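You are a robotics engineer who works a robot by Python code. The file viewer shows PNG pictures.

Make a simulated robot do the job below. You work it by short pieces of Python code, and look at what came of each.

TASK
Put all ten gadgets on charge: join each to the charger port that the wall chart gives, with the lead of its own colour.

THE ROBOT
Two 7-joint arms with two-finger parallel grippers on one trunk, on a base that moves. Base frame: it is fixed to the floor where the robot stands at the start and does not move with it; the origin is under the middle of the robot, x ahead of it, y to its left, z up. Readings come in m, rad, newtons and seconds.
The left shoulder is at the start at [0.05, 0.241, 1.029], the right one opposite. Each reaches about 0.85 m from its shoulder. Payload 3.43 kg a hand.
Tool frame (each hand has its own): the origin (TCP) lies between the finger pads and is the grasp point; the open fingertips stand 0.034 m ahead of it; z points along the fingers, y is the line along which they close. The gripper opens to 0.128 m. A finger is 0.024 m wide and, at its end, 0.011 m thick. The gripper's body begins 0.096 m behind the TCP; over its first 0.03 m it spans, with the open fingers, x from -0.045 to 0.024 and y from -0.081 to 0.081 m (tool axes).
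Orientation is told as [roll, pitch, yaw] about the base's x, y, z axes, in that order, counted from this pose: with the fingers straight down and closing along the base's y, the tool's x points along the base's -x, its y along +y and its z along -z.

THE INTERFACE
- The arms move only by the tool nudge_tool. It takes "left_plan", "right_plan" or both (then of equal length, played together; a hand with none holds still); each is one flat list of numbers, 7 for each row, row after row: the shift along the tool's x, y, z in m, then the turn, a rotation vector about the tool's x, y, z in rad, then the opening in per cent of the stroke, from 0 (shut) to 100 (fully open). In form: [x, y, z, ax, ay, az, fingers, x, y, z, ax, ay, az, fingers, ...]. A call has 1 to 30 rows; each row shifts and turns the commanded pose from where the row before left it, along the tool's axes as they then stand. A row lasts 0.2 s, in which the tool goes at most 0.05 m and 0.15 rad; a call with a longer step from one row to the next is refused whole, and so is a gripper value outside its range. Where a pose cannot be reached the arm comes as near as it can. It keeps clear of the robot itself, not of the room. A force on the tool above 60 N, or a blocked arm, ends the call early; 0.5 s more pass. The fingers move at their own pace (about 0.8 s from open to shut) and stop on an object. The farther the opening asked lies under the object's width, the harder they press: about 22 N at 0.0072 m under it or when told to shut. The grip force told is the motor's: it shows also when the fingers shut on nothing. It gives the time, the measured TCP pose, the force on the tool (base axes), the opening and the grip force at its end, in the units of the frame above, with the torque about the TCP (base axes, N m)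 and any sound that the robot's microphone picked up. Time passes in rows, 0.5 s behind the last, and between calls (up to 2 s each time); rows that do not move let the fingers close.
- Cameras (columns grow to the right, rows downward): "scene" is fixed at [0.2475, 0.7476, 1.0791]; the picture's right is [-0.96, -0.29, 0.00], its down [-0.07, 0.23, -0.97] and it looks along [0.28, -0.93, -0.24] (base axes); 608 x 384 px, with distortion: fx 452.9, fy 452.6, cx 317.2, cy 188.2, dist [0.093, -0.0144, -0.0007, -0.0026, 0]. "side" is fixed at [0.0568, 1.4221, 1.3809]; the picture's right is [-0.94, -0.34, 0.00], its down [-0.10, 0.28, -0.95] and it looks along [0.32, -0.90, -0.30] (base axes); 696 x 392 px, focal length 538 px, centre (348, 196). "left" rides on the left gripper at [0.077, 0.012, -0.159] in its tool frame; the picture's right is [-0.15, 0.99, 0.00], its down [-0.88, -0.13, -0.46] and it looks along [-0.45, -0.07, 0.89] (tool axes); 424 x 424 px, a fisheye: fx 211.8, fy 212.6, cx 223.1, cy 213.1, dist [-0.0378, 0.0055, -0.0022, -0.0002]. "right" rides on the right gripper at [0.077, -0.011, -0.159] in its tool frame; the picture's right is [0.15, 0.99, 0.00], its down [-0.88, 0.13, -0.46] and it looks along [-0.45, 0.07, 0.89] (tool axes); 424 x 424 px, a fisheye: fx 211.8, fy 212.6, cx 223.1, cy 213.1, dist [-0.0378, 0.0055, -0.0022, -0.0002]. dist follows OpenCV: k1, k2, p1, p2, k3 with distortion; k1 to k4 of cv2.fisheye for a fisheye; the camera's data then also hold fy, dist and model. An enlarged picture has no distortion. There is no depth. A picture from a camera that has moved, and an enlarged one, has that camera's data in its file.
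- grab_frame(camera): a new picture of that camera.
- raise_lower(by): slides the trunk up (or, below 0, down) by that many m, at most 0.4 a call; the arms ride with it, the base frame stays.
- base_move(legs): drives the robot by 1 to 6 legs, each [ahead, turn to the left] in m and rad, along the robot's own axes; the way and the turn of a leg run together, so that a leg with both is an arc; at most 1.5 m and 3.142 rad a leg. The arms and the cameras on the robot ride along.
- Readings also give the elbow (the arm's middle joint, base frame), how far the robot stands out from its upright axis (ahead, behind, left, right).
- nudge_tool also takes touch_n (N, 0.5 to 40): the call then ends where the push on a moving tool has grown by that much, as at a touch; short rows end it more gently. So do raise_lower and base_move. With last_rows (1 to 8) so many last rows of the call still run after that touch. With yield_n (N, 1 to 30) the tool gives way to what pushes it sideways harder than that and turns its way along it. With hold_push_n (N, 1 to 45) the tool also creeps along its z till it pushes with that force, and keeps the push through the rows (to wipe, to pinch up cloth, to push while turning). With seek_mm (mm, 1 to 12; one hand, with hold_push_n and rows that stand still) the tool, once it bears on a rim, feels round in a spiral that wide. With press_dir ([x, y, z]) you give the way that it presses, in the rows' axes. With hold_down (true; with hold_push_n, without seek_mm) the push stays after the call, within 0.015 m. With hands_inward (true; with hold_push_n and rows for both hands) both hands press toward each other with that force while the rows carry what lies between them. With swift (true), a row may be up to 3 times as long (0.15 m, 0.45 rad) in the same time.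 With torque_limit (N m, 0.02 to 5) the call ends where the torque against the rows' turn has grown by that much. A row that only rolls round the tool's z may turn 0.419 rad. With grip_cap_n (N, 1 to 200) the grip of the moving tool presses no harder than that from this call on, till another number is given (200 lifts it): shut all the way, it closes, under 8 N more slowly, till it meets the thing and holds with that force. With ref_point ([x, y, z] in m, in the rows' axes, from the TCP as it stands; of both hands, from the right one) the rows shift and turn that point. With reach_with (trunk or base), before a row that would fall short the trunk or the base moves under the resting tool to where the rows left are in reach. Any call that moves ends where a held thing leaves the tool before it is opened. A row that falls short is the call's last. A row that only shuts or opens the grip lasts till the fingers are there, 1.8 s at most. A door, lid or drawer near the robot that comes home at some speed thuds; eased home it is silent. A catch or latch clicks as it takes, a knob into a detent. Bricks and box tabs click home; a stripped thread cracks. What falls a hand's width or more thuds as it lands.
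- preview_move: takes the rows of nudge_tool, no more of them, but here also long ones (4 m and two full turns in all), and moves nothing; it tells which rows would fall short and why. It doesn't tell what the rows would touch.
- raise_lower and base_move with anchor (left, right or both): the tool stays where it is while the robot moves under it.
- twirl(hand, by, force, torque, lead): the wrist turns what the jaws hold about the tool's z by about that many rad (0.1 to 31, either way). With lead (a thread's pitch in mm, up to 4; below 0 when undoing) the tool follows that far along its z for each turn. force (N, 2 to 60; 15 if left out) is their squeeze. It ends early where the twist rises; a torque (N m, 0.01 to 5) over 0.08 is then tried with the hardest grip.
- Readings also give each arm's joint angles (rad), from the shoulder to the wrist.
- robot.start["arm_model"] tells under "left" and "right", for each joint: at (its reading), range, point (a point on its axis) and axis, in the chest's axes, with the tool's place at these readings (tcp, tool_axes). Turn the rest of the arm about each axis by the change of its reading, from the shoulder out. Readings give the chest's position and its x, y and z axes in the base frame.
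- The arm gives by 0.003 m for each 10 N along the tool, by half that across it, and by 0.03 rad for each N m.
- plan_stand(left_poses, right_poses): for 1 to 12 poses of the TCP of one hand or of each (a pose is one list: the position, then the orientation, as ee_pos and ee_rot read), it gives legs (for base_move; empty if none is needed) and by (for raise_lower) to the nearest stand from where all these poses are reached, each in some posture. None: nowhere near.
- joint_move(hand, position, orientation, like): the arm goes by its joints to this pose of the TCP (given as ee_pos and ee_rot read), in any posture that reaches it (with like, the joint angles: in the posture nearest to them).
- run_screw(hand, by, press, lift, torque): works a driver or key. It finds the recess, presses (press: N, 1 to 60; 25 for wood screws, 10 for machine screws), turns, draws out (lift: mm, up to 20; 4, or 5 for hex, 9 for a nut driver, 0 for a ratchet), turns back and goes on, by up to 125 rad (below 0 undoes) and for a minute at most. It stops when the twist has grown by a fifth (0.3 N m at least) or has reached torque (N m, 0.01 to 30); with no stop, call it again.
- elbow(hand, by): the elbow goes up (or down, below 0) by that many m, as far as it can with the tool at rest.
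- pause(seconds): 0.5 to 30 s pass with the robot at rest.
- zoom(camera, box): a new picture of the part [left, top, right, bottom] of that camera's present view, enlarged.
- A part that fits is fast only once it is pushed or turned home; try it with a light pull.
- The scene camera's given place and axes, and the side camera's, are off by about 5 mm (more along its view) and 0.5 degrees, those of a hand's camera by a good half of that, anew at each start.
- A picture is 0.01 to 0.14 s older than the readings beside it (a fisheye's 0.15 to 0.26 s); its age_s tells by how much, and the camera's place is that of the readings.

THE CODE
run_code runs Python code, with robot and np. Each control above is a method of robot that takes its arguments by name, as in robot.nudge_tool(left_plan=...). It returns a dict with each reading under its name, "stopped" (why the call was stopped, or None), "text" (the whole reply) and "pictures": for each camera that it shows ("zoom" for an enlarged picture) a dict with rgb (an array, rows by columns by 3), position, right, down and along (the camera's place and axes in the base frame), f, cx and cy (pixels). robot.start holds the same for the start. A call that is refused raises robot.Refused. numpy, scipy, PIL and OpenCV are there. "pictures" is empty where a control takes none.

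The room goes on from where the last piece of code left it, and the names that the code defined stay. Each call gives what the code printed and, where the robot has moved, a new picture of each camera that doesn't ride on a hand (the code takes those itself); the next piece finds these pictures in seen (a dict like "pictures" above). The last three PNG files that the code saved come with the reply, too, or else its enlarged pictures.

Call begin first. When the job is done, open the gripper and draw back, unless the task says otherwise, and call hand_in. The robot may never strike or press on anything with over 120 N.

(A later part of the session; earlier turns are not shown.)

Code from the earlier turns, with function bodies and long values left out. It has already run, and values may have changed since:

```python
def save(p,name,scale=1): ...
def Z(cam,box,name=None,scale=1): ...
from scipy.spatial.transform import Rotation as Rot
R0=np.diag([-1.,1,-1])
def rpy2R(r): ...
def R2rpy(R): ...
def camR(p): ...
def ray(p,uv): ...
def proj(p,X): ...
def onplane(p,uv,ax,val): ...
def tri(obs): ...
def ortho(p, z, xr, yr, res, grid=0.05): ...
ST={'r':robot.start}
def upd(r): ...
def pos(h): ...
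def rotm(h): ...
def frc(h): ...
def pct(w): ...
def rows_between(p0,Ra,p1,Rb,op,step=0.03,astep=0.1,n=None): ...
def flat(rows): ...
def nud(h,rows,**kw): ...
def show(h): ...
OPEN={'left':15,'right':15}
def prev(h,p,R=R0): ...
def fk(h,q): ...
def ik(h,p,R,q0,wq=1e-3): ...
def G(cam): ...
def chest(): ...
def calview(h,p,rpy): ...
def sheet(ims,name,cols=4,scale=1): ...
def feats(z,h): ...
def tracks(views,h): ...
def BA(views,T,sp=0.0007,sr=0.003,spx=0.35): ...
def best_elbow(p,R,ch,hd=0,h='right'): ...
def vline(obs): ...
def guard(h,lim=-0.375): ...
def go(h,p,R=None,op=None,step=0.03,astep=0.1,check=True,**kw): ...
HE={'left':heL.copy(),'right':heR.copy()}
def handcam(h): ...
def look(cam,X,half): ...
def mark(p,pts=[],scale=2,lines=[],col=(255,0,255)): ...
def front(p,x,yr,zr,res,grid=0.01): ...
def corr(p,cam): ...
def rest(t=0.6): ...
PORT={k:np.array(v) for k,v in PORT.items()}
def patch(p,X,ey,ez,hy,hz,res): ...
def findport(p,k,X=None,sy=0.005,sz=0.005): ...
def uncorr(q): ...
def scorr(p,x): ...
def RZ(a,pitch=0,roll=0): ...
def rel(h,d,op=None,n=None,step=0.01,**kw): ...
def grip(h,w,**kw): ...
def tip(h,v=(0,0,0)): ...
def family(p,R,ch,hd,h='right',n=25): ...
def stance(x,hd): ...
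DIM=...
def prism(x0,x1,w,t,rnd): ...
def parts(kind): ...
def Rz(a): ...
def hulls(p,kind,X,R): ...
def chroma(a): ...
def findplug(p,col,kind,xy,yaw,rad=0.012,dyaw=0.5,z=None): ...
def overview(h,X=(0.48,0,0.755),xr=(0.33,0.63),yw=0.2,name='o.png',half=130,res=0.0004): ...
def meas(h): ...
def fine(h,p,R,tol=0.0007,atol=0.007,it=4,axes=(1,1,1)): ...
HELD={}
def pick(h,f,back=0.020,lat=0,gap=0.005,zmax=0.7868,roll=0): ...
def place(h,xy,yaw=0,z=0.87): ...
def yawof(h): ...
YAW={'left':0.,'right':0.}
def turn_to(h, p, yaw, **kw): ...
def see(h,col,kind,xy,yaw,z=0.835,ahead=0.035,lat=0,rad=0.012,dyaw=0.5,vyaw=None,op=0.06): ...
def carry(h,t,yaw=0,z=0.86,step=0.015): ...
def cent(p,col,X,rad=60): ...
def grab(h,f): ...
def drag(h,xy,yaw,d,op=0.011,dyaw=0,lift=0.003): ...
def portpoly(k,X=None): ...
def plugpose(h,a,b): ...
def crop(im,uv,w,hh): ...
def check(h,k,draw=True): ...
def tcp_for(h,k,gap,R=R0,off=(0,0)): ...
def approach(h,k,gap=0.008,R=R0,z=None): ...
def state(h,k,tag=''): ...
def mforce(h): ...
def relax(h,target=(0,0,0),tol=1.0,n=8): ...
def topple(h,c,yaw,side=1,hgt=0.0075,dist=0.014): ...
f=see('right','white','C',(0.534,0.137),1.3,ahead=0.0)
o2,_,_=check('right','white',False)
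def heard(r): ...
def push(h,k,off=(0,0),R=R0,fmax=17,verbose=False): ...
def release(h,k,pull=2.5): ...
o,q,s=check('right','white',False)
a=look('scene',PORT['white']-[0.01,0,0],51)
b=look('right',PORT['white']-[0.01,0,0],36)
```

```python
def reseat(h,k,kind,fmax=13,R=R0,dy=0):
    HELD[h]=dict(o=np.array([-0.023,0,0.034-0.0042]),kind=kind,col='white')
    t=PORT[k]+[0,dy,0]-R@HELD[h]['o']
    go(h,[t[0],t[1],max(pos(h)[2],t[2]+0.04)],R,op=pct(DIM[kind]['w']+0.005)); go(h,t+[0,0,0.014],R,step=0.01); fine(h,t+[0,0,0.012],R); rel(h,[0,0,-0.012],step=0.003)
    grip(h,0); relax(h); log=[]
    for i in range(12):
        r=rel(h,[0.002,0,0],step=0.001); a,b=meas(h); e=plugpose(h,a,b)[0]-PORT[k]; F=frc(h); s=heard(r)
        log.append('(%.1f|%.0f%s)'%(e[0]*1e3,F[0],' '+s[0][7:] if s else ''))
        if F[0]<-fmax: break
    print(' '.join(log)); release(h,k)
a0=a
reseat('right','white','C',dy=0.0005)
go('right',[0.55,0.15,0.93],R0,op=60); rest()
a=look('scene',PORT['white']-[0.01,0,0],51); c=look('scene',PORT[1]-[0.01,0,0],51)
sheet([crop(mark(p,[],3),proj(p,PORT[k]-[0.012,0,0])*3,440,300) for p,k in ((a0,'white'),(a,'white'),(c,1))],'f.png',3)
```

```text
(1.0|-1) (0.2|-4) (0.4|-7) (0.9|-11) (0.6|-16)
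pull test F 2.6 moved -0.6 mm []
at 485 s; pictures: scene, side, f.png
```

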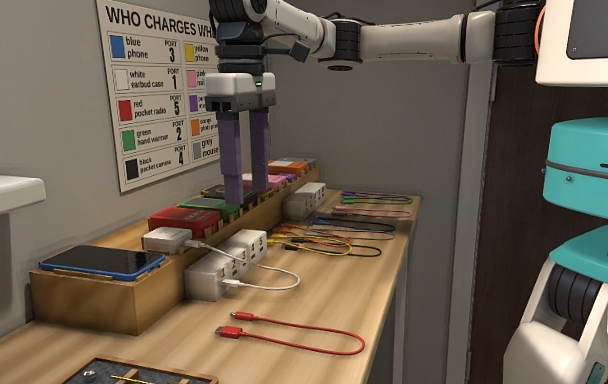

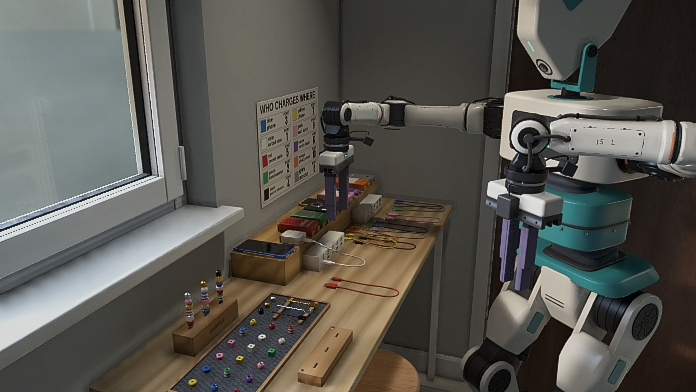

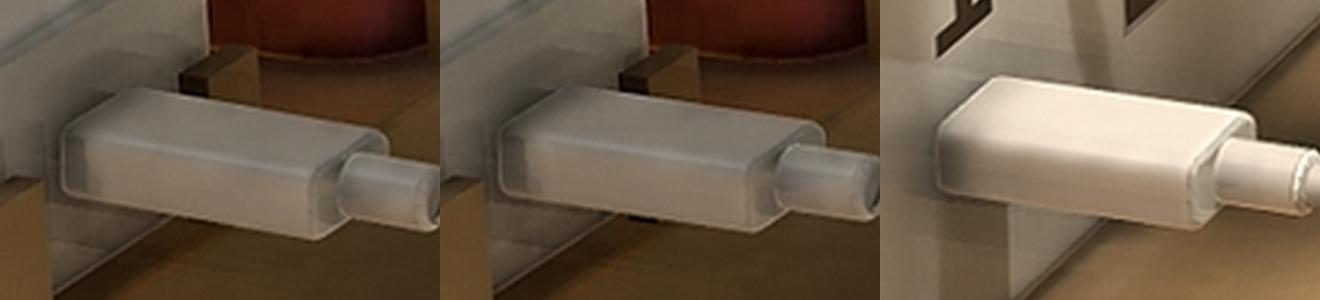

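```python
f=see('right','red','A',(0.514,0.281),0); pick('right',f)
ims=[]
for p in [(0.49,0.27,0.90),(0.48,0.26,1.00),(0.47,0.25,1.11)]: go('right',p,R0,step=0.012)
rest(1.0); ims.append(G('scene'))
go('right',(0.47,0.08,1.11),R0,step=0.01); go('right',(0.54,0.07,1.11),R0,step=0.007); rest(2.0)
a=look('scene',[0.49,0.07,0.80],70); q=look('right',[0.49,0.07,0.80],60)
sheet(ims+[a,q],'f.png',3); show('right')
```

```text
see red A [0.5246 0.2818 0.7543] yaw 0.02 s 0.47
down [0.506  0.2817 0.7844] err [0.0014 0.0003] touch
grip w 0.0148 o [-0.0186  0.      0.03  ]
right p [0.5394 0.0697 1.1104] rpy [ 0.005 -0.003  0.004] F [0.5 0.7 1.4] w 0.0148 g 21.8 elb [0.459, -0.1937, 1.2233] stop None
at 512 s; pictures: scene, side, f.png
```

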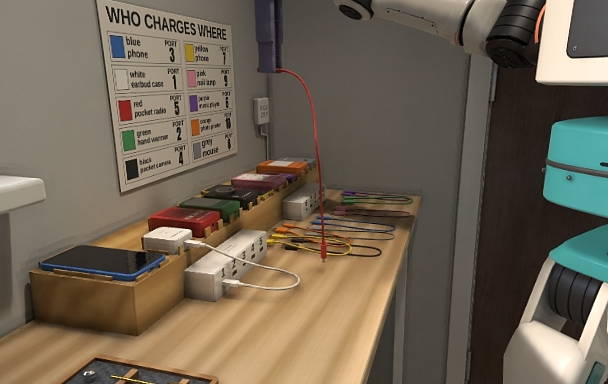

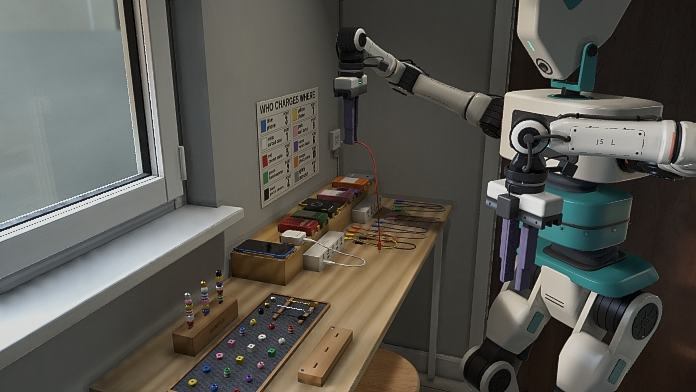

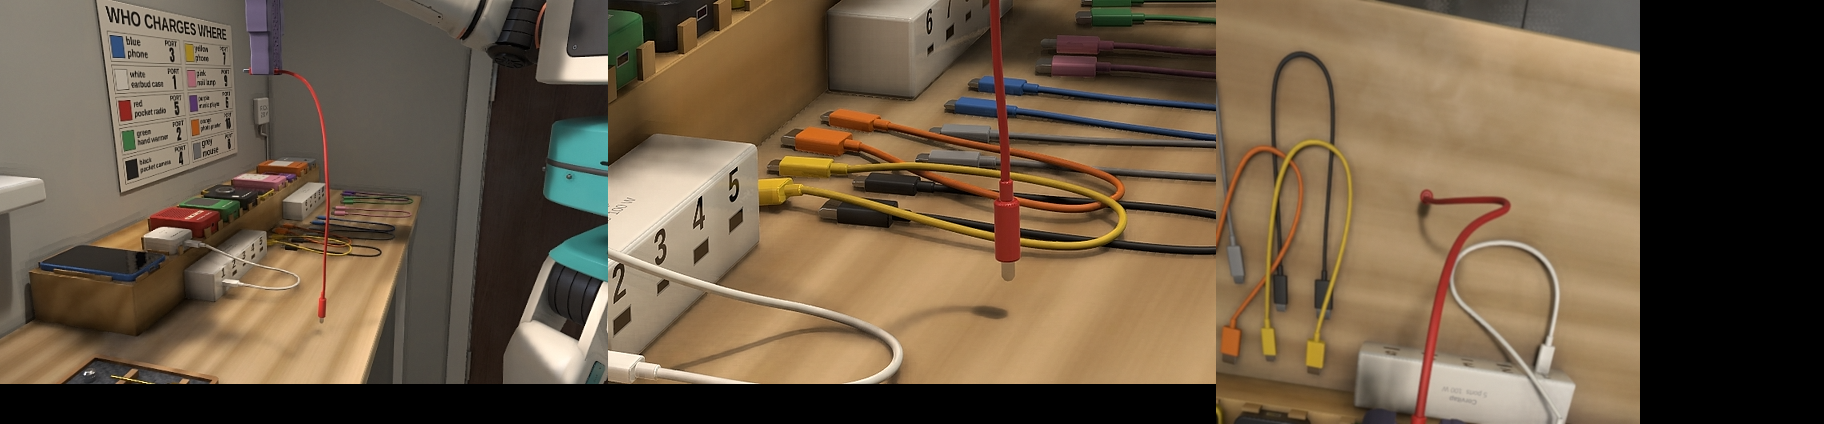

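```python
ims=[]
go('right',(0.605,0.04,1.11),R0,step=0.006); rest(1.5)
for p in [(0.60,0.04,1.095),(0.565,0.04,1.06),(0.535,0.05,0.98),(0.525,0.055,0.88)]:
    go('right',p,R0,step=0.008); ims.append(look('scene',[0.48,0.05,0.80],90))
approach('right',5)
o,q,s=check('right',5); sheet(ims,'g.png',2,0.7); sheet(o+[look('right',(0.5,0.04,0.755),70)],'f.png',3)
```

```text
shoulder-port mm [-16.7  -0.6  -0.4]
at 532 s; pictures: scene, side, g.png, f.png
```

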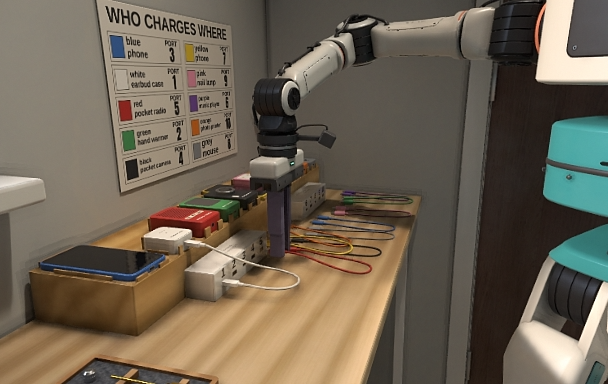

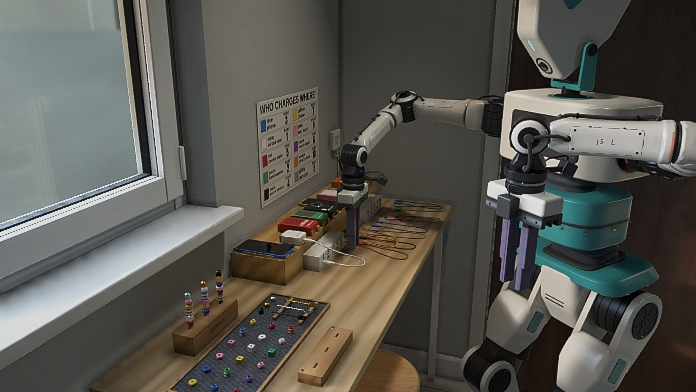

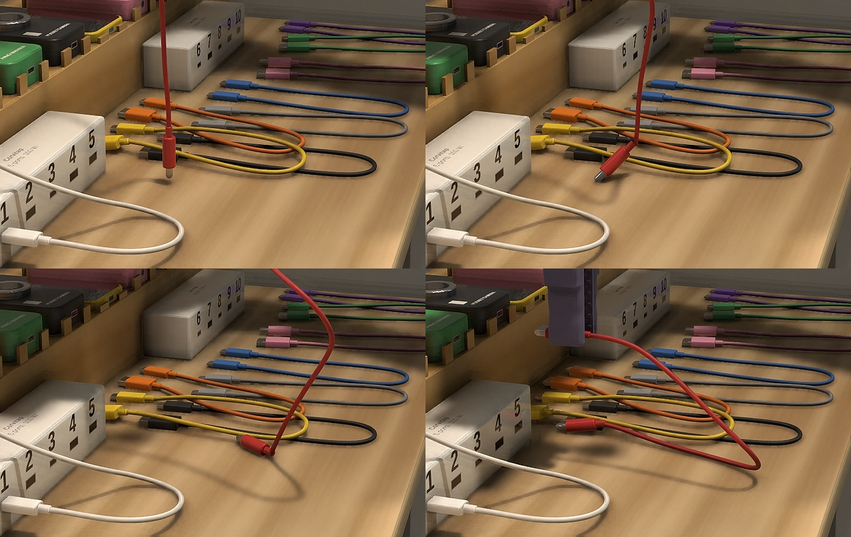

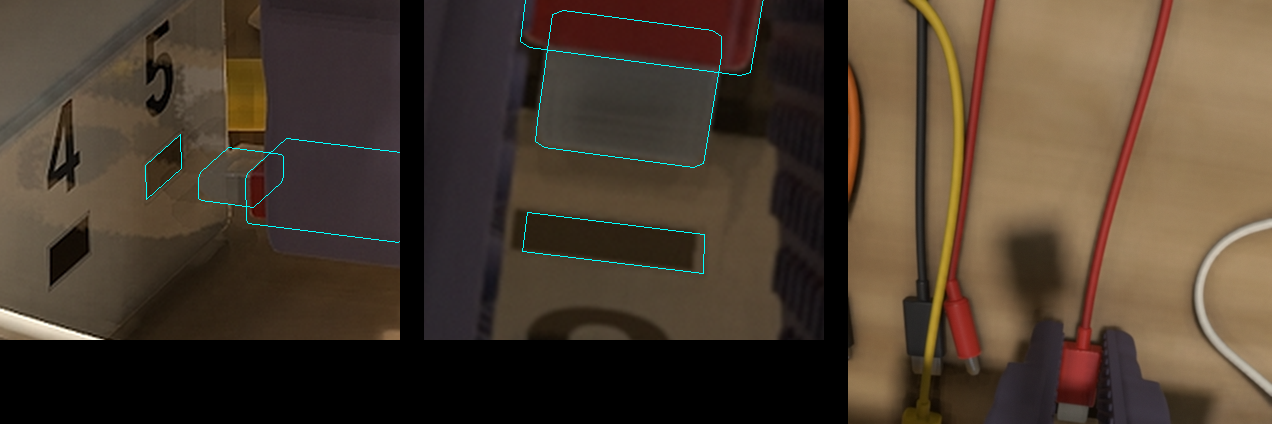

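```python
ok=push('right',5,off=(-0.0003,0))
if ok: release('right',5)
else: o,q,s=check('right',5,False); sheet(o,'f.png',3)
```

```text
push 5 SNAP (-8.1,-1.7,-0.2|-2,1,1) (-6.5,-0.4,0.4|-3,0,-0) (-6.3,-1.4,0.4|-5,-1,-0) (-5.9,-0.4,0.5|-7,0,1) (-4.6,-0.1,0.8|-9,-1,1) (-3.9,-0.6,0.5|-12,-1,1) (-3.1,-0.1,-0.1|-14,1,1) (-0.4,-1.5,1.1|-10,1,-0 snap)
pull test F 2.2 moved -1.6 mm []
at 559 s; pictures: scene, side
```

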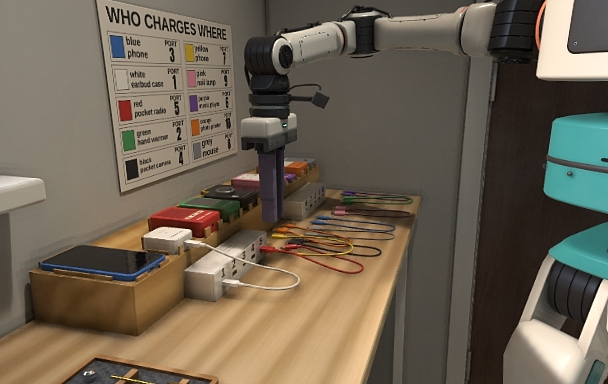

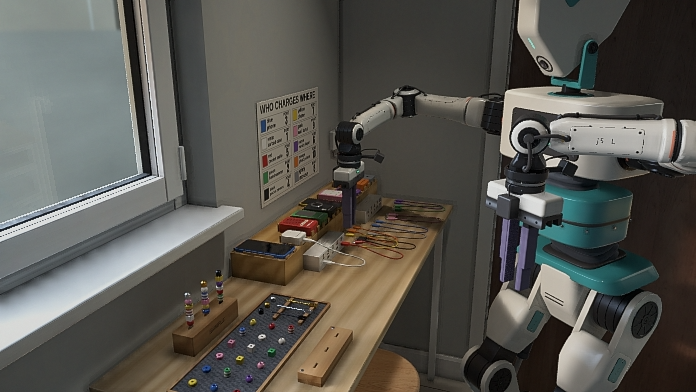

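```python
go('right',[0.54,0.10,0.91],R0,op=100); rest()
p=overview('right',(0.49,0.10,0.755),xr=(0.33,0.63),yw=0.15,half=90)
a=look('scene',[0.51,0.13,0.79],75)
def slice_pts(p,a,col,zs):
    m=lambda q:(np.asarray(q['rgb']).astype(float))
    return
save(a,'z.png',1.5)
```

```text
at 563 s; pictures: scene, side, o.png, z.png
```

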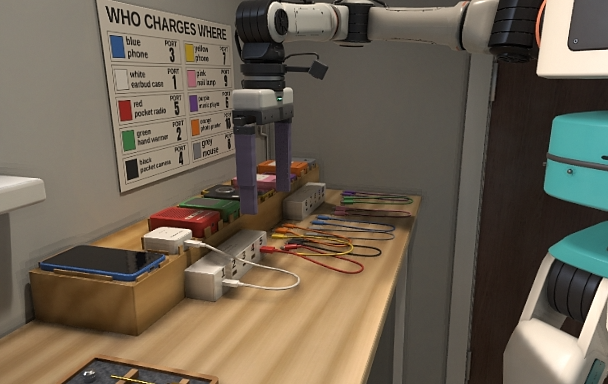

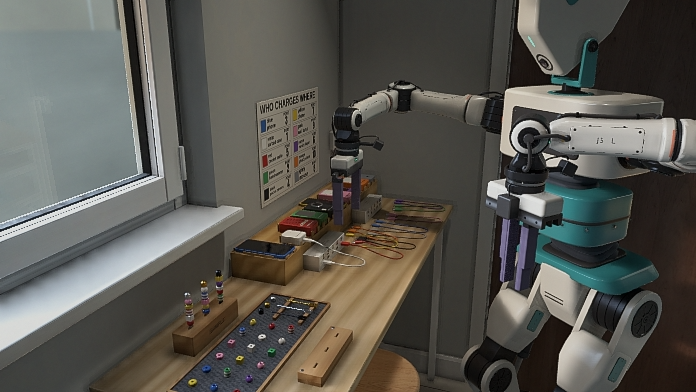

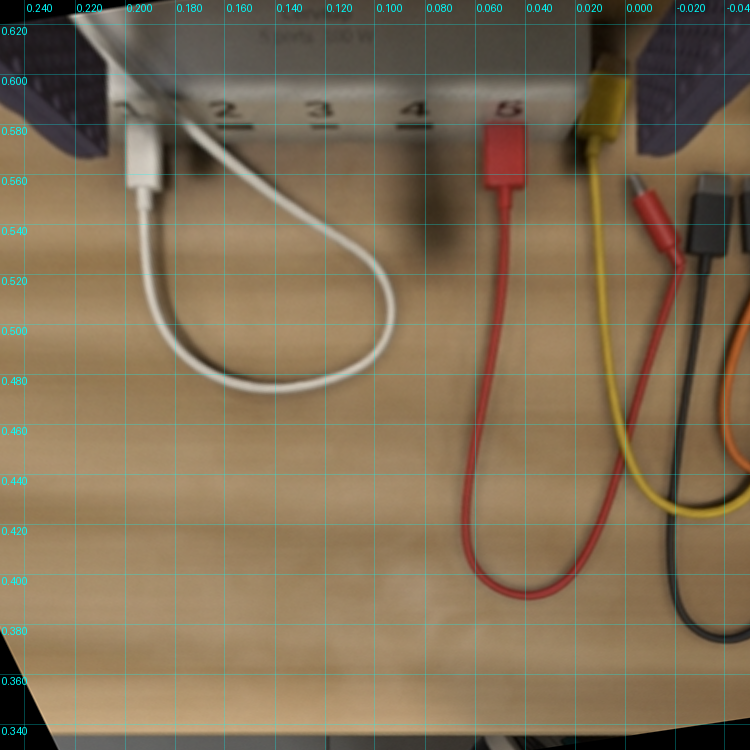

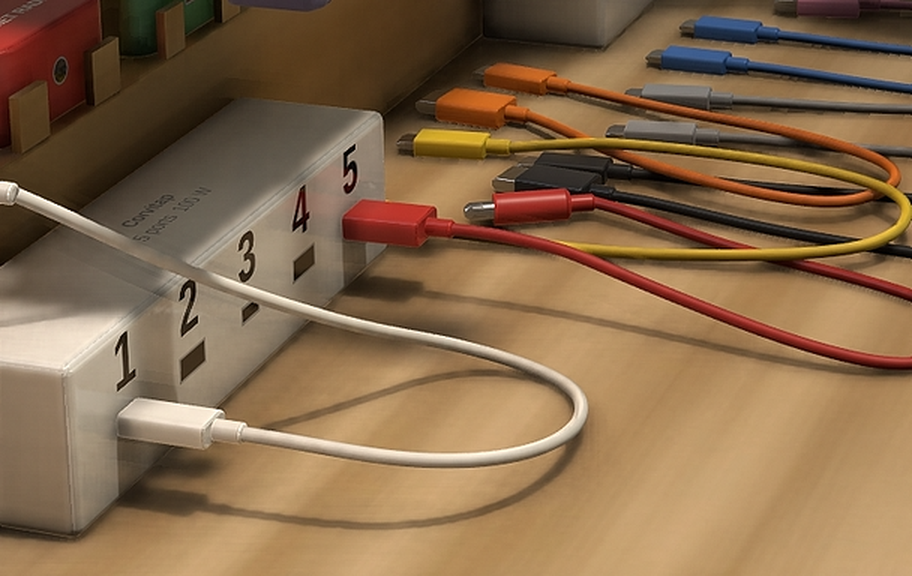

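```python
c,Rc=chest(); hd=np.arctan2(Rc[1,0],Rc[0,0])
t=c+Rc@[0.27,0.43,0]; t[2]=1.02
go('left',t,RZ(hd+0.5)); show('left')
t=c+Rc@[0.56,-0.08,0]; t[2]=0.95
turn_to('right',t,hd,op=20)
r=upd(robot.raise_lower(by=float(ST['r']['trunk travel left (down, up)'][1]-0.003),anchor='right')); print(r['stopped'])
r=upd(robot.elbow(hand='right',by=-0.15)); show('right')
stance(chest()[0][0],0.0); YAW['right']=0; show('right'); show('left'); print(ST['r']['right_joint angles'])
```

```text
left p [-0.188   0.4925  1.0217] rpy [-0.001 -0.002  1.348] F [ 0.9  0.1 -0.1] w 0.0254 g 0.1 elb [-0.4381, 0.3862, 1.1249] stop None
None
right p [0.39   0.3697 0.9531] rpy [0.008 0.006 0.846] F [-0.1  0.7  0.3] w 0.0249 g 0.1 elb [0.3505, 0.0886, 1.0895] stop None
stance [-0.0398, 0.0007, -0.01] [-0.0425, 0.0006, 1.2275]
right p [ 0.52   -0.0848  0.9523] rpy [ 0.006  0.005 -0.014] F [-0.1 -0.1  0.2] w 0.0249 g 0.0 elb [0.2813, -0.2397, 1.0891] stop None
left p [0.234  0.4297 1.1129] rpy [-0.003 -0.001  0.489] F [-0.7  0.7 -0.2] w 0.0254 g 0.0 elb [-0.0065, 0.5517, 1.2194] stop None
[1.056, 0.03, -0.668, 1.108, 0.646, -1.965, 0.634]
at 578 s; pictures: scene, side
```

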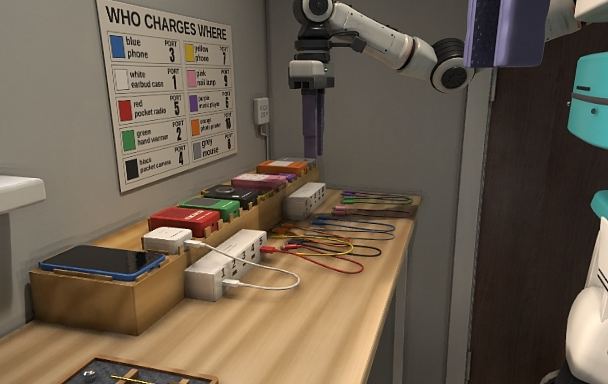

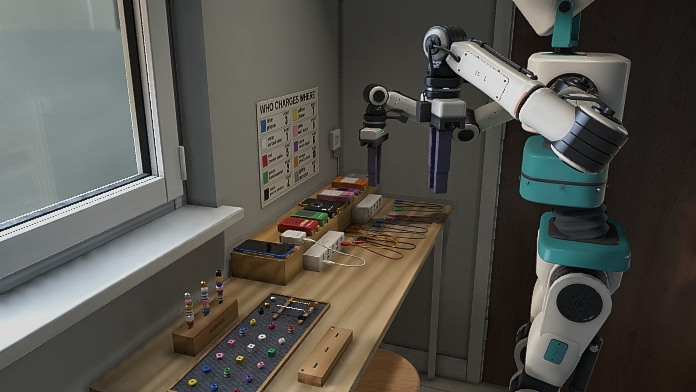

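```python
go('right',[0.545,-0.2,0.88],R0); show('right')
f=see('right','green','C',(0.517,-0.385),0.15,ahead=0.03,lat=0.005,op=0.08); show('right'); print(ST['r']['stands out'])
p=look('right',(0.48,-0.37,0.755),90)
sheet([f['im'],ortho(p,0.755,(0.33,0.6),(-0.5,-0.22),0.0005,0.02)],'f.png',2)
```

```text
right p [ 0.546  -0.1992  0.8774] rpy [-0.001  0.004 -0.008] F [ 0.2 -0.8 -0.2] w 0.0249 g 0.0 elb [0.2649, -0.2983, 1.0691] stop None
elbow [0.2422, -0.384, 1.0913] -> [0.2531, -0.3364, 1.0659]
see green C [ 0.5296 -0.385   0.7535] yaw 0.27 s 0.77
right p [ 0.5459 -0.3757  0.8584] rpy [-0.007  0.003  0.156] F [-0.2  0.6  0.9] w 0.0798 g 0.0 elb [0.252, -0.3351, 1.0604] stop None
[0.639, 0.28, 0.611, 0.438]
at 588 s; pictures: scene, side, f.png
```

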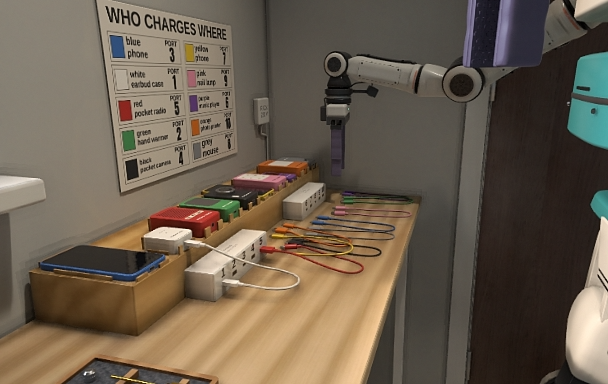

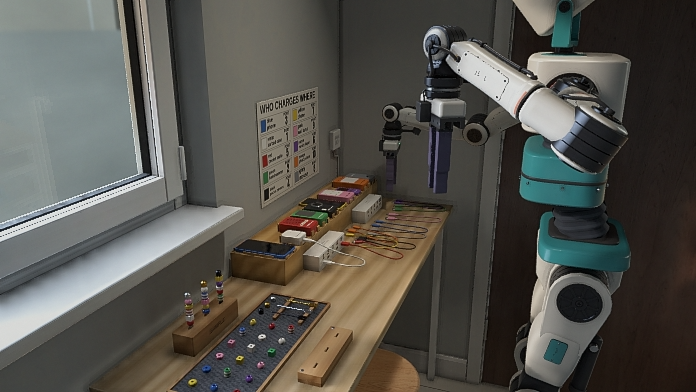

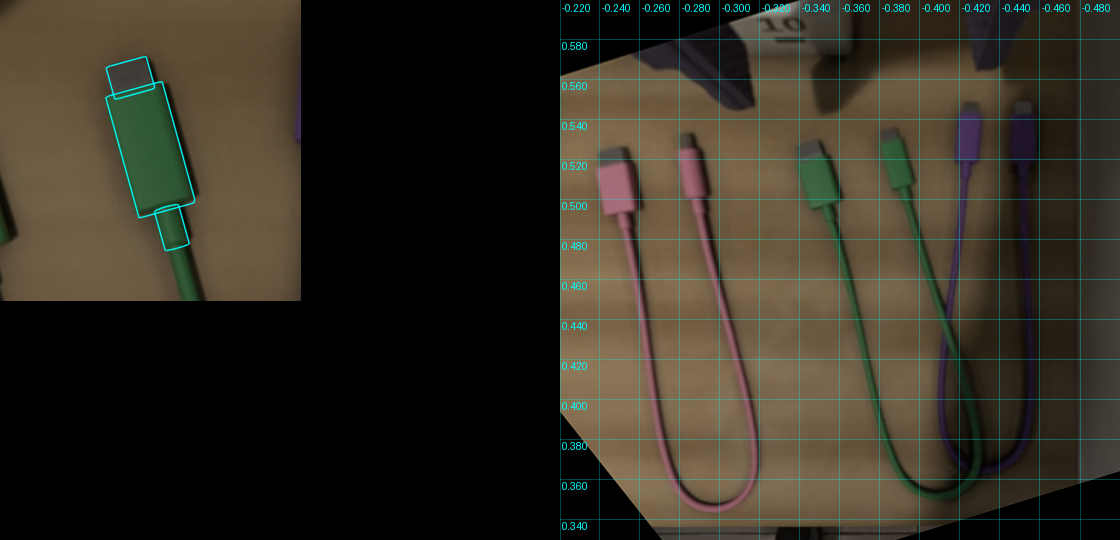

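```python
pick('right',f,back=0.021)
for p in [(0.52,-0.375,0.88),(0.545,-0.35,0.96),(0.56,-0.335,1.04),(0.56,-0.32,1.13)]:
    go('right',p,R0,step=0.012); print(pos('right'),ST['r']['right_elbow'])
YAW['right']=0; rest(1.0)
save(look('scene',[0.48,-0.33,0.9],150),'z.png')
```

```text
down [ 0.5094 -0.3892  0.7839] err [0.0001 0.0014] touch
grip w 0.011 o [-0.0206  0.      0.0308]
[ 0.5215 -0.3735  0.8805] [0.2314, -0.3407, 1.0393]
[ 0.5444 -0.3504  0.9604] [0.2641, -0.3352, 1.0849]
[ 0.5598 -0.334   1.042 ] [0.2852, -0.3619, 1.1599]
[ 0.5599 -0.3197  1.128 ] [0.2906, -0.3646, 1.2403]
at 610 s; pictures: scene, side, z.png
```

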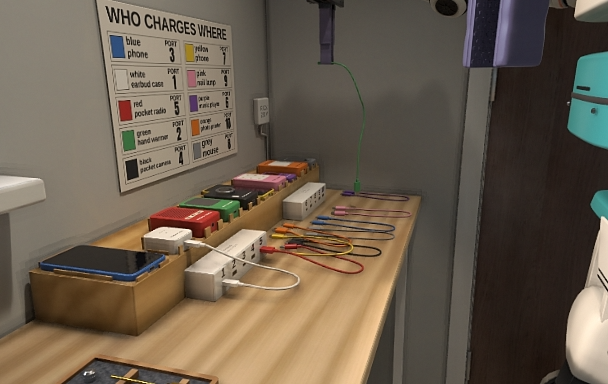

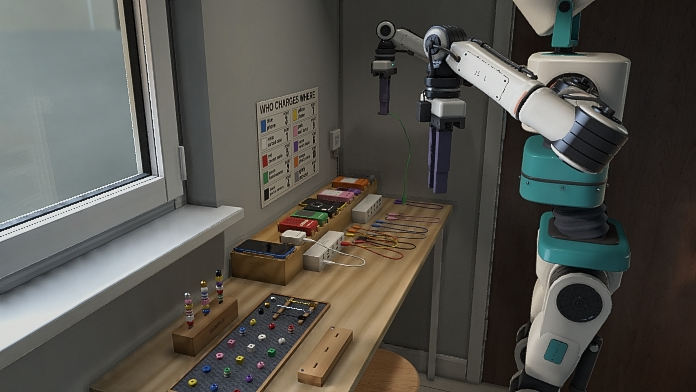

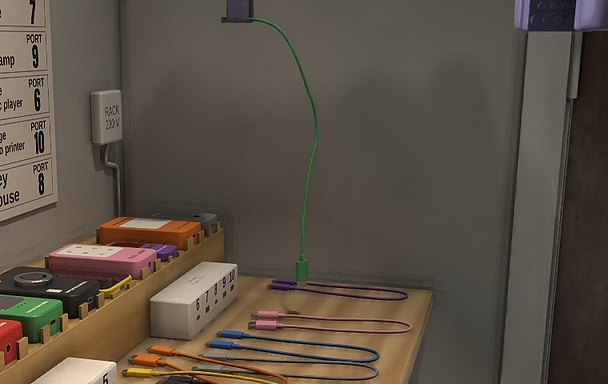

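```python
go('right',(0.54,-0.12,1.14),R0,step=0.012)
def turn_anch(hd):
    c,Rc=chest(); h0=np.arctan2(Rc[1,0],Rc[0,0])
    r=upd(robot.base_move(legs=[[0,float((hd-h0)/1.02)]],anchor='right')); print(r['stopped'],r['robot x, y, heading']); show('right')
turn_anch(0.35)
go('right',(0.53,0.05,1.14),R0,step=0.012)
turn_anch(0.7)
r=upd(robot.raise_lower(by=-0.07,anchor='right')); print(r['stopped'])
go('right',(0.53,0.08,1.125),R0,step=0.008); rest(2.0)
a=look('scene',[0.46,0.09,0.79],55); q=look('right',[0.46,0.09,0.79],45)
sheet([a,q],'f.png',3); show('right')
```

```text
None [-0.0385, -0.0019, 0.336]
right p [ 0.539  -0.1204  1.1387] rpy [-0.002 -0.005  0.002] F [ 0.3  0.  -0.3] w 0.011 g 22.1 elb [0.3667, -0.336, 1.2578] stop None
None [-0.0409, 0.0023, 0.697]
right p [0.5291 0.0517 1.1385] rpy [0.    0.001 0.001] F [0.8 0.3 0.3] w 0.011 g 22.1 elb [0.4455, -0.2183, 1.2784] stop None
None
right p [0.5295 0.0802 1.1239] rpy [0.    0.001 0.001] F [ 0.1  0.3 -0.1] w 0.011 g 22.1 elb [0.441, -0.1872, 1.2598] stop None
at 634 s; pictures: scene, side, f.png
```

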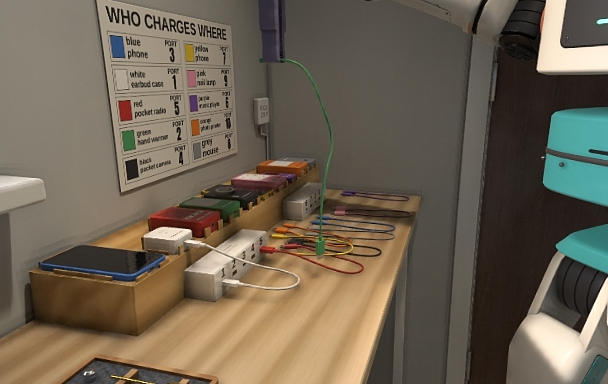

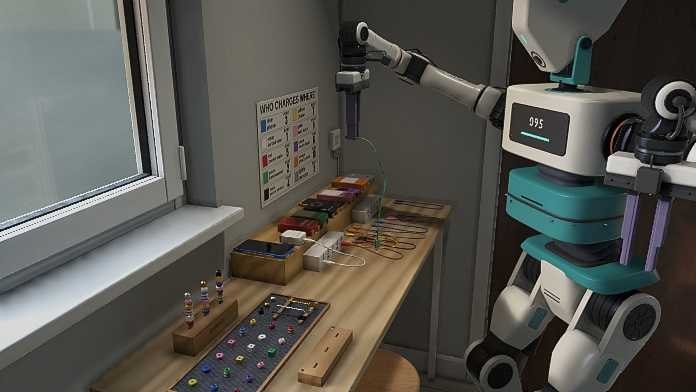

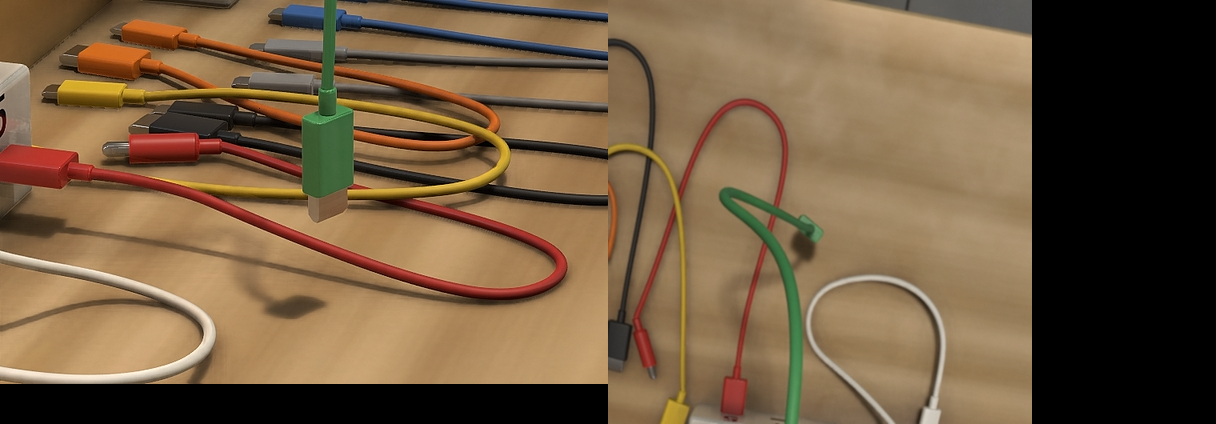

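```python
ims=[]
go('right',(0.513,0.128,1.12),R0,step=0.005); rest(2.0)
for p in [(0.513,0.128,1.094),(0.53,0.108,1.078),(0.548,0.088,1.045),(0.55,0.06,0.97),(0.57,0.045,0.90)]:
    go('right',p,R0,step=0.006); ims.append(look('scene',[0.47,0.10,0.785],65))
approach('right','green'); ims.append(look('scene',[0.47,0.10,0.785],65))
o,q,s=check('right','green'); sheet(ims,'g.png',3,0.7); sheet(o+[look('right',(0.5,0.08,0.755),70)],'f.png',3)
```

```text
shoulder-port mm [-13.4  -0.9  -2.6]
at 658 s; pictures: scene, side, g.png, f.png
```

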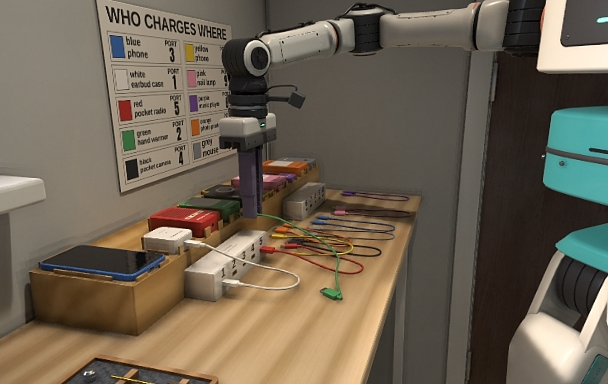

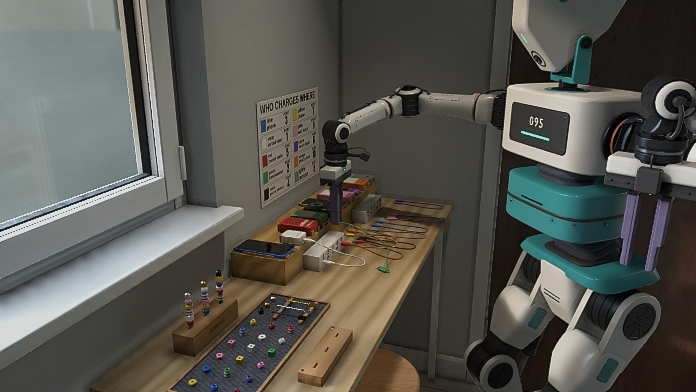

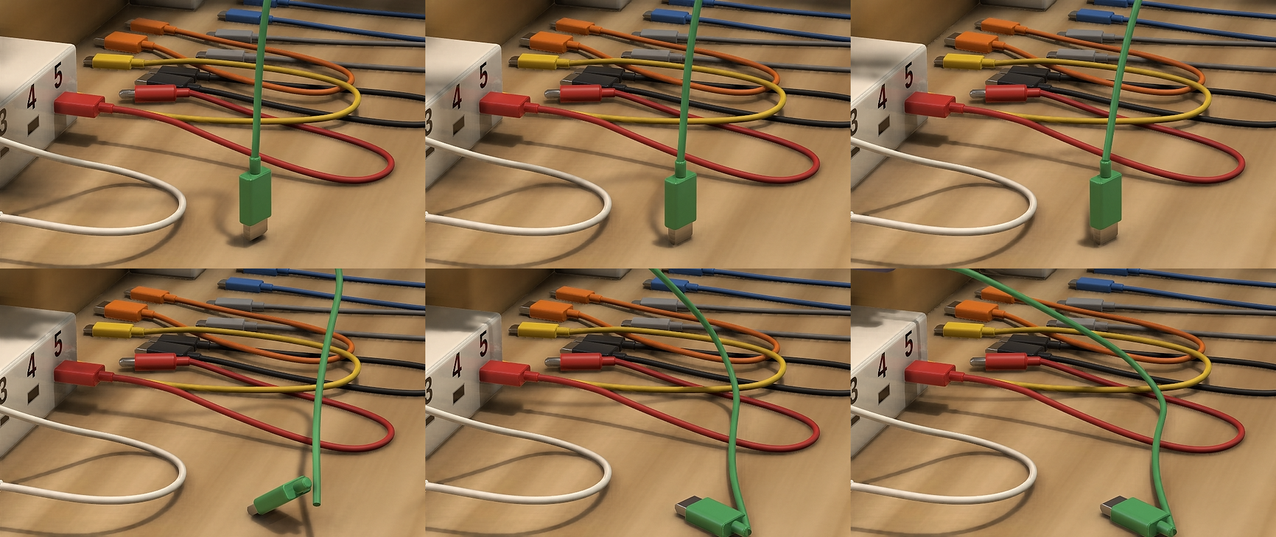

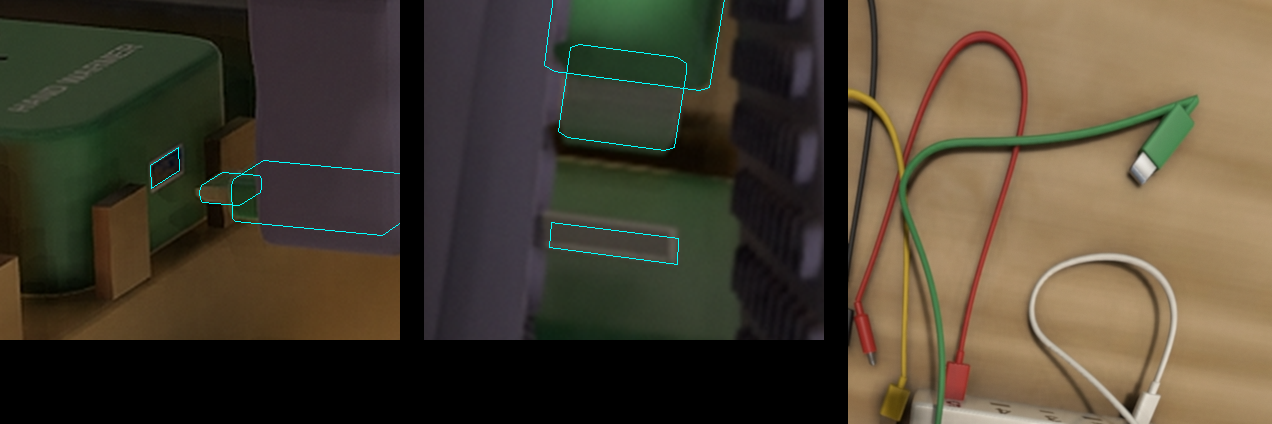

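```python
def fine(h,p,R,tol=0.0007,atol=0.007,it=4,axes=(1,1,1),log=False):
    p=np.array(p,float)
    for k in range(it+1):
        a,b=meas(h); e=(p-a)*axes; rv=Rot.from_matrix(b.T@R).as_rotvec()
        if log: print('  ',np.round(e*1e3,1),np.round(rv*1e3))
        if (np.abs(e).max()<tol and np.abs(rv).max()<atol) or k==it: break
        g=1.0 if k==0 else 0.6
        if np.abs(rv).max()<atol: rv=rv*0
        e2=np.where(np.abs(e)<0.6*tol,0,e)
        nud(h,rows_between(a,b,a+g*e2,b@Rot.from_rotvec(g*rv).as_matrix(),OPEN[h],step=0.01,astep=0.05)+[[0,0,0,0,0,0,OPEN[h]]]*2)
    return a,e
def push(h,k,off=(0,0),R=R0,fmax=17.5,verbose=False):
    nl=DIM[HELD[h]['kind']]['nl']
    a,e=fine(h,tcp_for(h,k,0.003,R,off),R,tol=0.0006,atol=0.008,it=9,axes=(0.4,1,1),log=verbose); log=['start err %s'%np.round(e*1e3,1)]; snap=False
    for i in range(18):
        r=rel(h,[0.005 if i==0 else 0.0018,0,0],step=0.0012); a,b=meas(h); e=plugpose(h,a,b)[0]-PORT[k]; F=frc(h); s=heard(r)
        log.append('(%.1f,%.1f,%.1f|%.0f,%.0f,%.0f%s)'%(*(e*1e3),*F,' '+s[0][7:] if s else ''))
        if any('snap' in x or 'click' in x for x in s): snap=True; break
        if F[0]<-fmax or r['stopped'] or e[0]>0.002: break
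        if F[0]<-11 and e[0]<-nl-0.0003: break
    print('push',k,'SNAP' if snap else 'no snap',' '.join(log))
    if snap and F[0]>-10: rel(h,[0.002,0,0],step=0.001)
    return snap
def finish(h,k,**kw):
    ok=push(h,k,**kw)
    if ok: release(h,k)
    else: o,q,s=check(h,k,False); sheet(o,'fail.png',3); raise RuntimeError('no snap')
finish('right','green',off=(-0.0002,0.0002),verbose=True)
f=see('right','green','A',(0.42,0.165),-0.5,rad=0.02)
sheet([f['im'],f['p']],'f.png',2)
```

```text
[1.5 0.7 2.8] [-0. -1.  2.]
   [ 1.5 -1.8 -1.3] [-0.  0.  2.]
   [ 0.6 -1.1 -0.3] [-1.  0.  2.]
   [ 0.7  1.4 -0.7] [ 0. -0.  1.]
   [ 0.8 -0.1  1.1] [-1.  0.  2.]
   [ 0.2 -0.4  0.4] [-1. -1. -7.]
push green SNAP start err [ 0.2 -0.4  0.4] (-6.5,0.8,0.5|-4,-0,-1) (-6.3,0.7,0.4|-4,1,-1) (-5.1,1.2,0.1|-6,-0,0) (-4.1,0.3,-0.2|-9,0,0) (-4.1,0.0,-0.3|-11,0,1) (-2.3,-0.3,-0.0|-14,-2,-1) (-0.1,-0.0,0.2|-12,-0,-0 snap)
pull test F 1.8 moved -2.0 mm []
see green A [0.4268 0.1407 0.7543] yaw -0.48 s 0.59
at 685 s; pictures: scene, side, f.png
```

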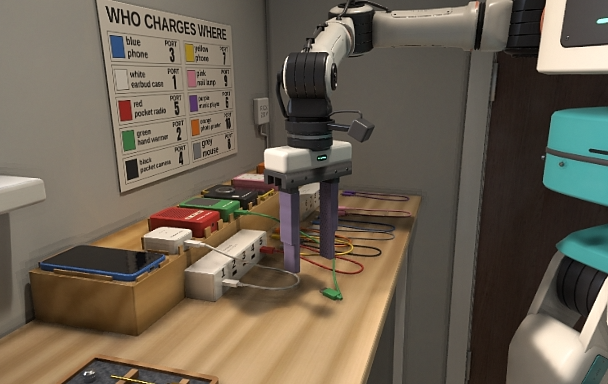

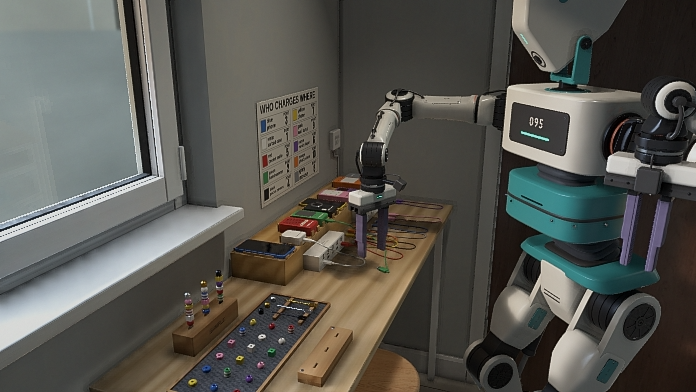

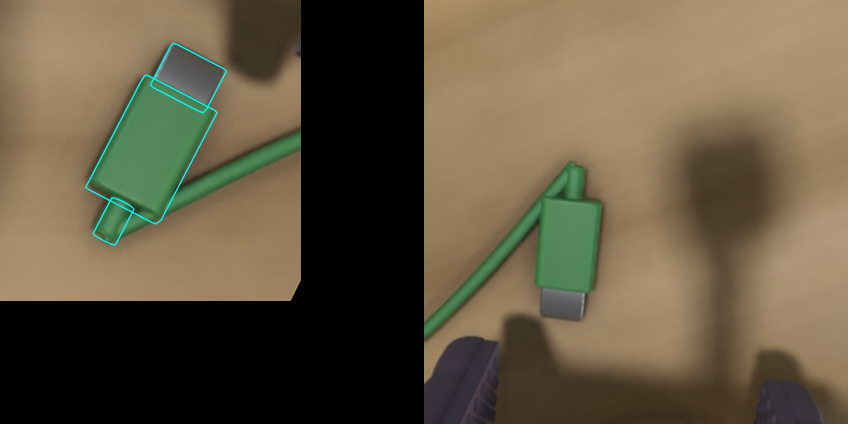

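```python
def reorient(h,f,newyaw,tail=None,back=-0.008,**kw):
    pick(h,f,back=back,**kw); YAW[h]=f['yaw']
    t=f['X'][:2]+(Rz(f['yaw'])@[-0.032,0,0])[:2] if tail is None else np.array(tail)
    sh=t+(Rz(newyaw)@[0.032,0,0])[:2]; R=RZ(newyaw); g=np.r_[sh,0]-R@HELD[h]['o']
    turn_to(h,[g[0],g[1],0.80],newyaw,step=0.008,astep=0.1); a,b=meas(h)
    r=rel(h,[0,0,0.780-a[2]],step=0.0015,touch_n=2.5); print('placed',pos(h))
    grip(h,DIM[f['kind']]['w']+0.005); rel(h,[0,0,0.02],step=0.005); rel(h,[0,0,0.05],step=0.02)
    return t+(Rz(newyaw)@[0.02,0,0])[:2]
c=reorient('right',f,0.75)
f=see('right','green','A',c,0.75,rad=0.02)
sheet([f['im'],f['p']],'f.png',2)
```

```text
down [0.4334 0.1371 0.7878] err [-0.0006  0.0002] touch
Traceback (most recent call last):
  File "code69", line 10, in <module>
    c=reorient('right',f,0.75)
  File "code69", line 3, in reorient
    pick(h,f,back=back,**kw); YAW[h]=f['yaw']
    ~~~~^^^^^^^^^^^^^^^^^^^^
  File "code37", line 31, in pick
    if a[2]>zmax: raise RuntimeError('fingers stand on something')
                  ^^^^^^^^^^^^^^^^^^^^^^^^^^^^^^^^^^^^^^^^^^^^^^^^
RuntimeError: fingers stand on something
at 693 s; pictures: scene, side
```

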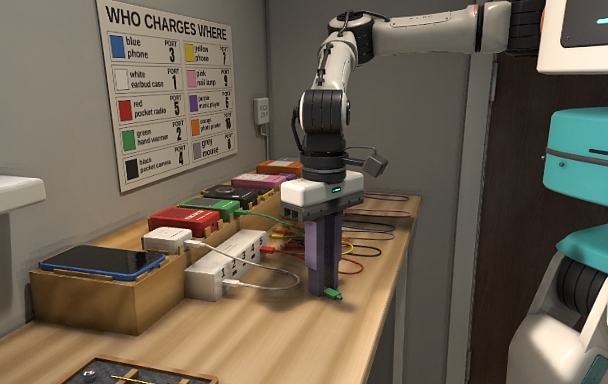

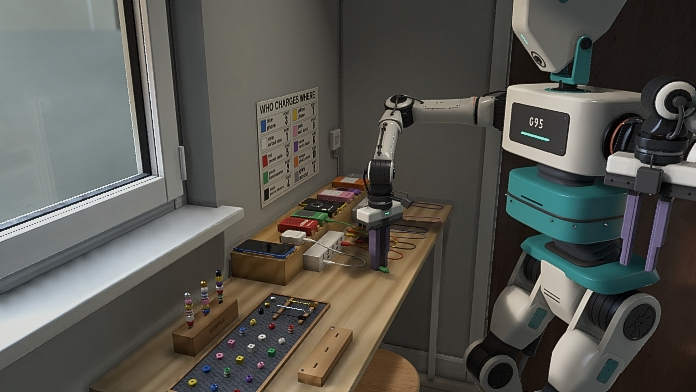

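```python
def pick(h,f,back=0.020,lat=0,gap=0.005,zmax=0.7868,roll=0):
    w=DIM[f['kind']]['w']; R=RZ(f['yaw'],0,roll); g=f['X']+Rz(f['yaw'])@[-back,lat,0]; off=-(R@[0,0,0.034]); g[:2]+=off[:2]
    go(h,[g[0],g[1],max(pos(h)[2],0.83)],R,op=pct(w+gap)); go(h,[g[0],g[1],0.800],R,step=0.015); YAW[h]=f['yaw']
    a,e=fine(h,[g[0],g[1],0.798],R,axes=(1,1,0.3),tol=0.0008)
    r=rel(h,[0,0,0.779-a[2]],step=0.0013,touch_n=2.5); a,b=meas(h)
    print('down',a,'err',(a-g)[:2],'touch' if r['stopped'] else 'NO TOUCH')
    if a[2]>zmax: raise RuntimeError('fingers stand on something')
    grab(h,f)
def setdown(h,f,newyaw,tail=None):
    t=f['X'][:2]+(Rz(f['yaw'])@[-0.032,0,0])[:2] if tail is None else np.array(tail)
    sh=t+(Rz(newyaw)@[0.032,0,0])[:2]; R=RZ(newyaw); g=np.r_[sh,0]-R@HELD[h]['o']
    turn_to(h,[g[0],g[1],0.802],newyaw,step=0.008,astep=0.1); a,b=meas(h)
    r=rel(h,[0,0,0.780-a[2]],step=0.0015,touch_n=2.5); print('placed',pos(h))
    grip(h,DIM[f['kind']]['w']+0.005); rel(h,[0,0,0.02],step=0.005); rel(h,[0,0,0.05],step=0.02)
    return t+(Rz(newyaw)@[0.02,0,0])[:2]
grab('right',f); c=setdown('right',f,0.8)
f=see('right','green','A',c,0.8,rad=0.02)
sheet([f['im'],f['p']],'f.png',2)
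```

```text
grip w 0.0147 o [0.0074 0.     0.0336]
placed [0.4281 0.1836 0.7882]
see green A [0.4227 0.1777 0.7543] yaw 0.74 s 0.61
at 709 s; pictures: scene, side, f.png
```

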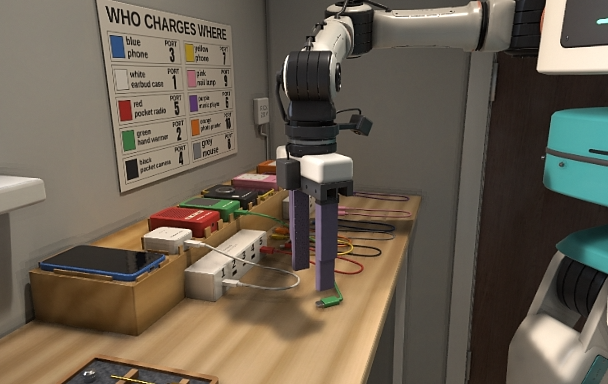

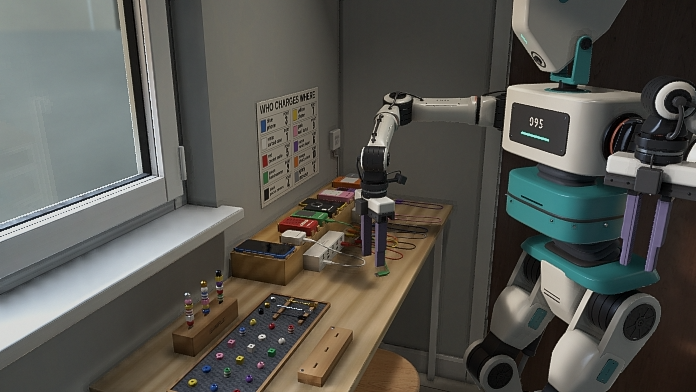

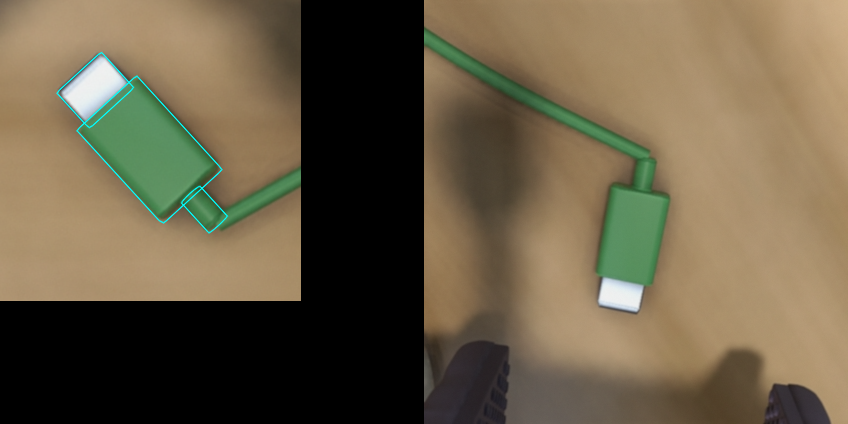

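```python
pick('right',f,back=0.019)
t=tcp_for('right',2,0.004)
carry('right',[t[0]-0.002,0.098],0,z=0.86); go('right',[t[0],0.098,t[2]],R0,step=0.008); a=look('scene',PORT[3]-[0.03,0,0],65)
go('right',t,R0,step=0.005); fine('right',t,R0,tol=0.0008); print(frc('right'))
o,q,s=check('right',2); sheet([a,look('scene',PORT[2]-[0.03,0,0],65)],'g.png',2); sheet(o+[look('right',(0.52,0.14,0.755),60)],'f.png',3)
```

```text
down [0.4089 0.1646 0.785 ] err [ 0.0003 -0.0002] touch
grip w 0.0151 o [-0.0183  0.      0.03  ]
[ 0.  -0.3  0.4]
shoulder-port mm [-13.    0.1  -0.7]
at 731 s; pictures: scene, side, g.png, f.png
```

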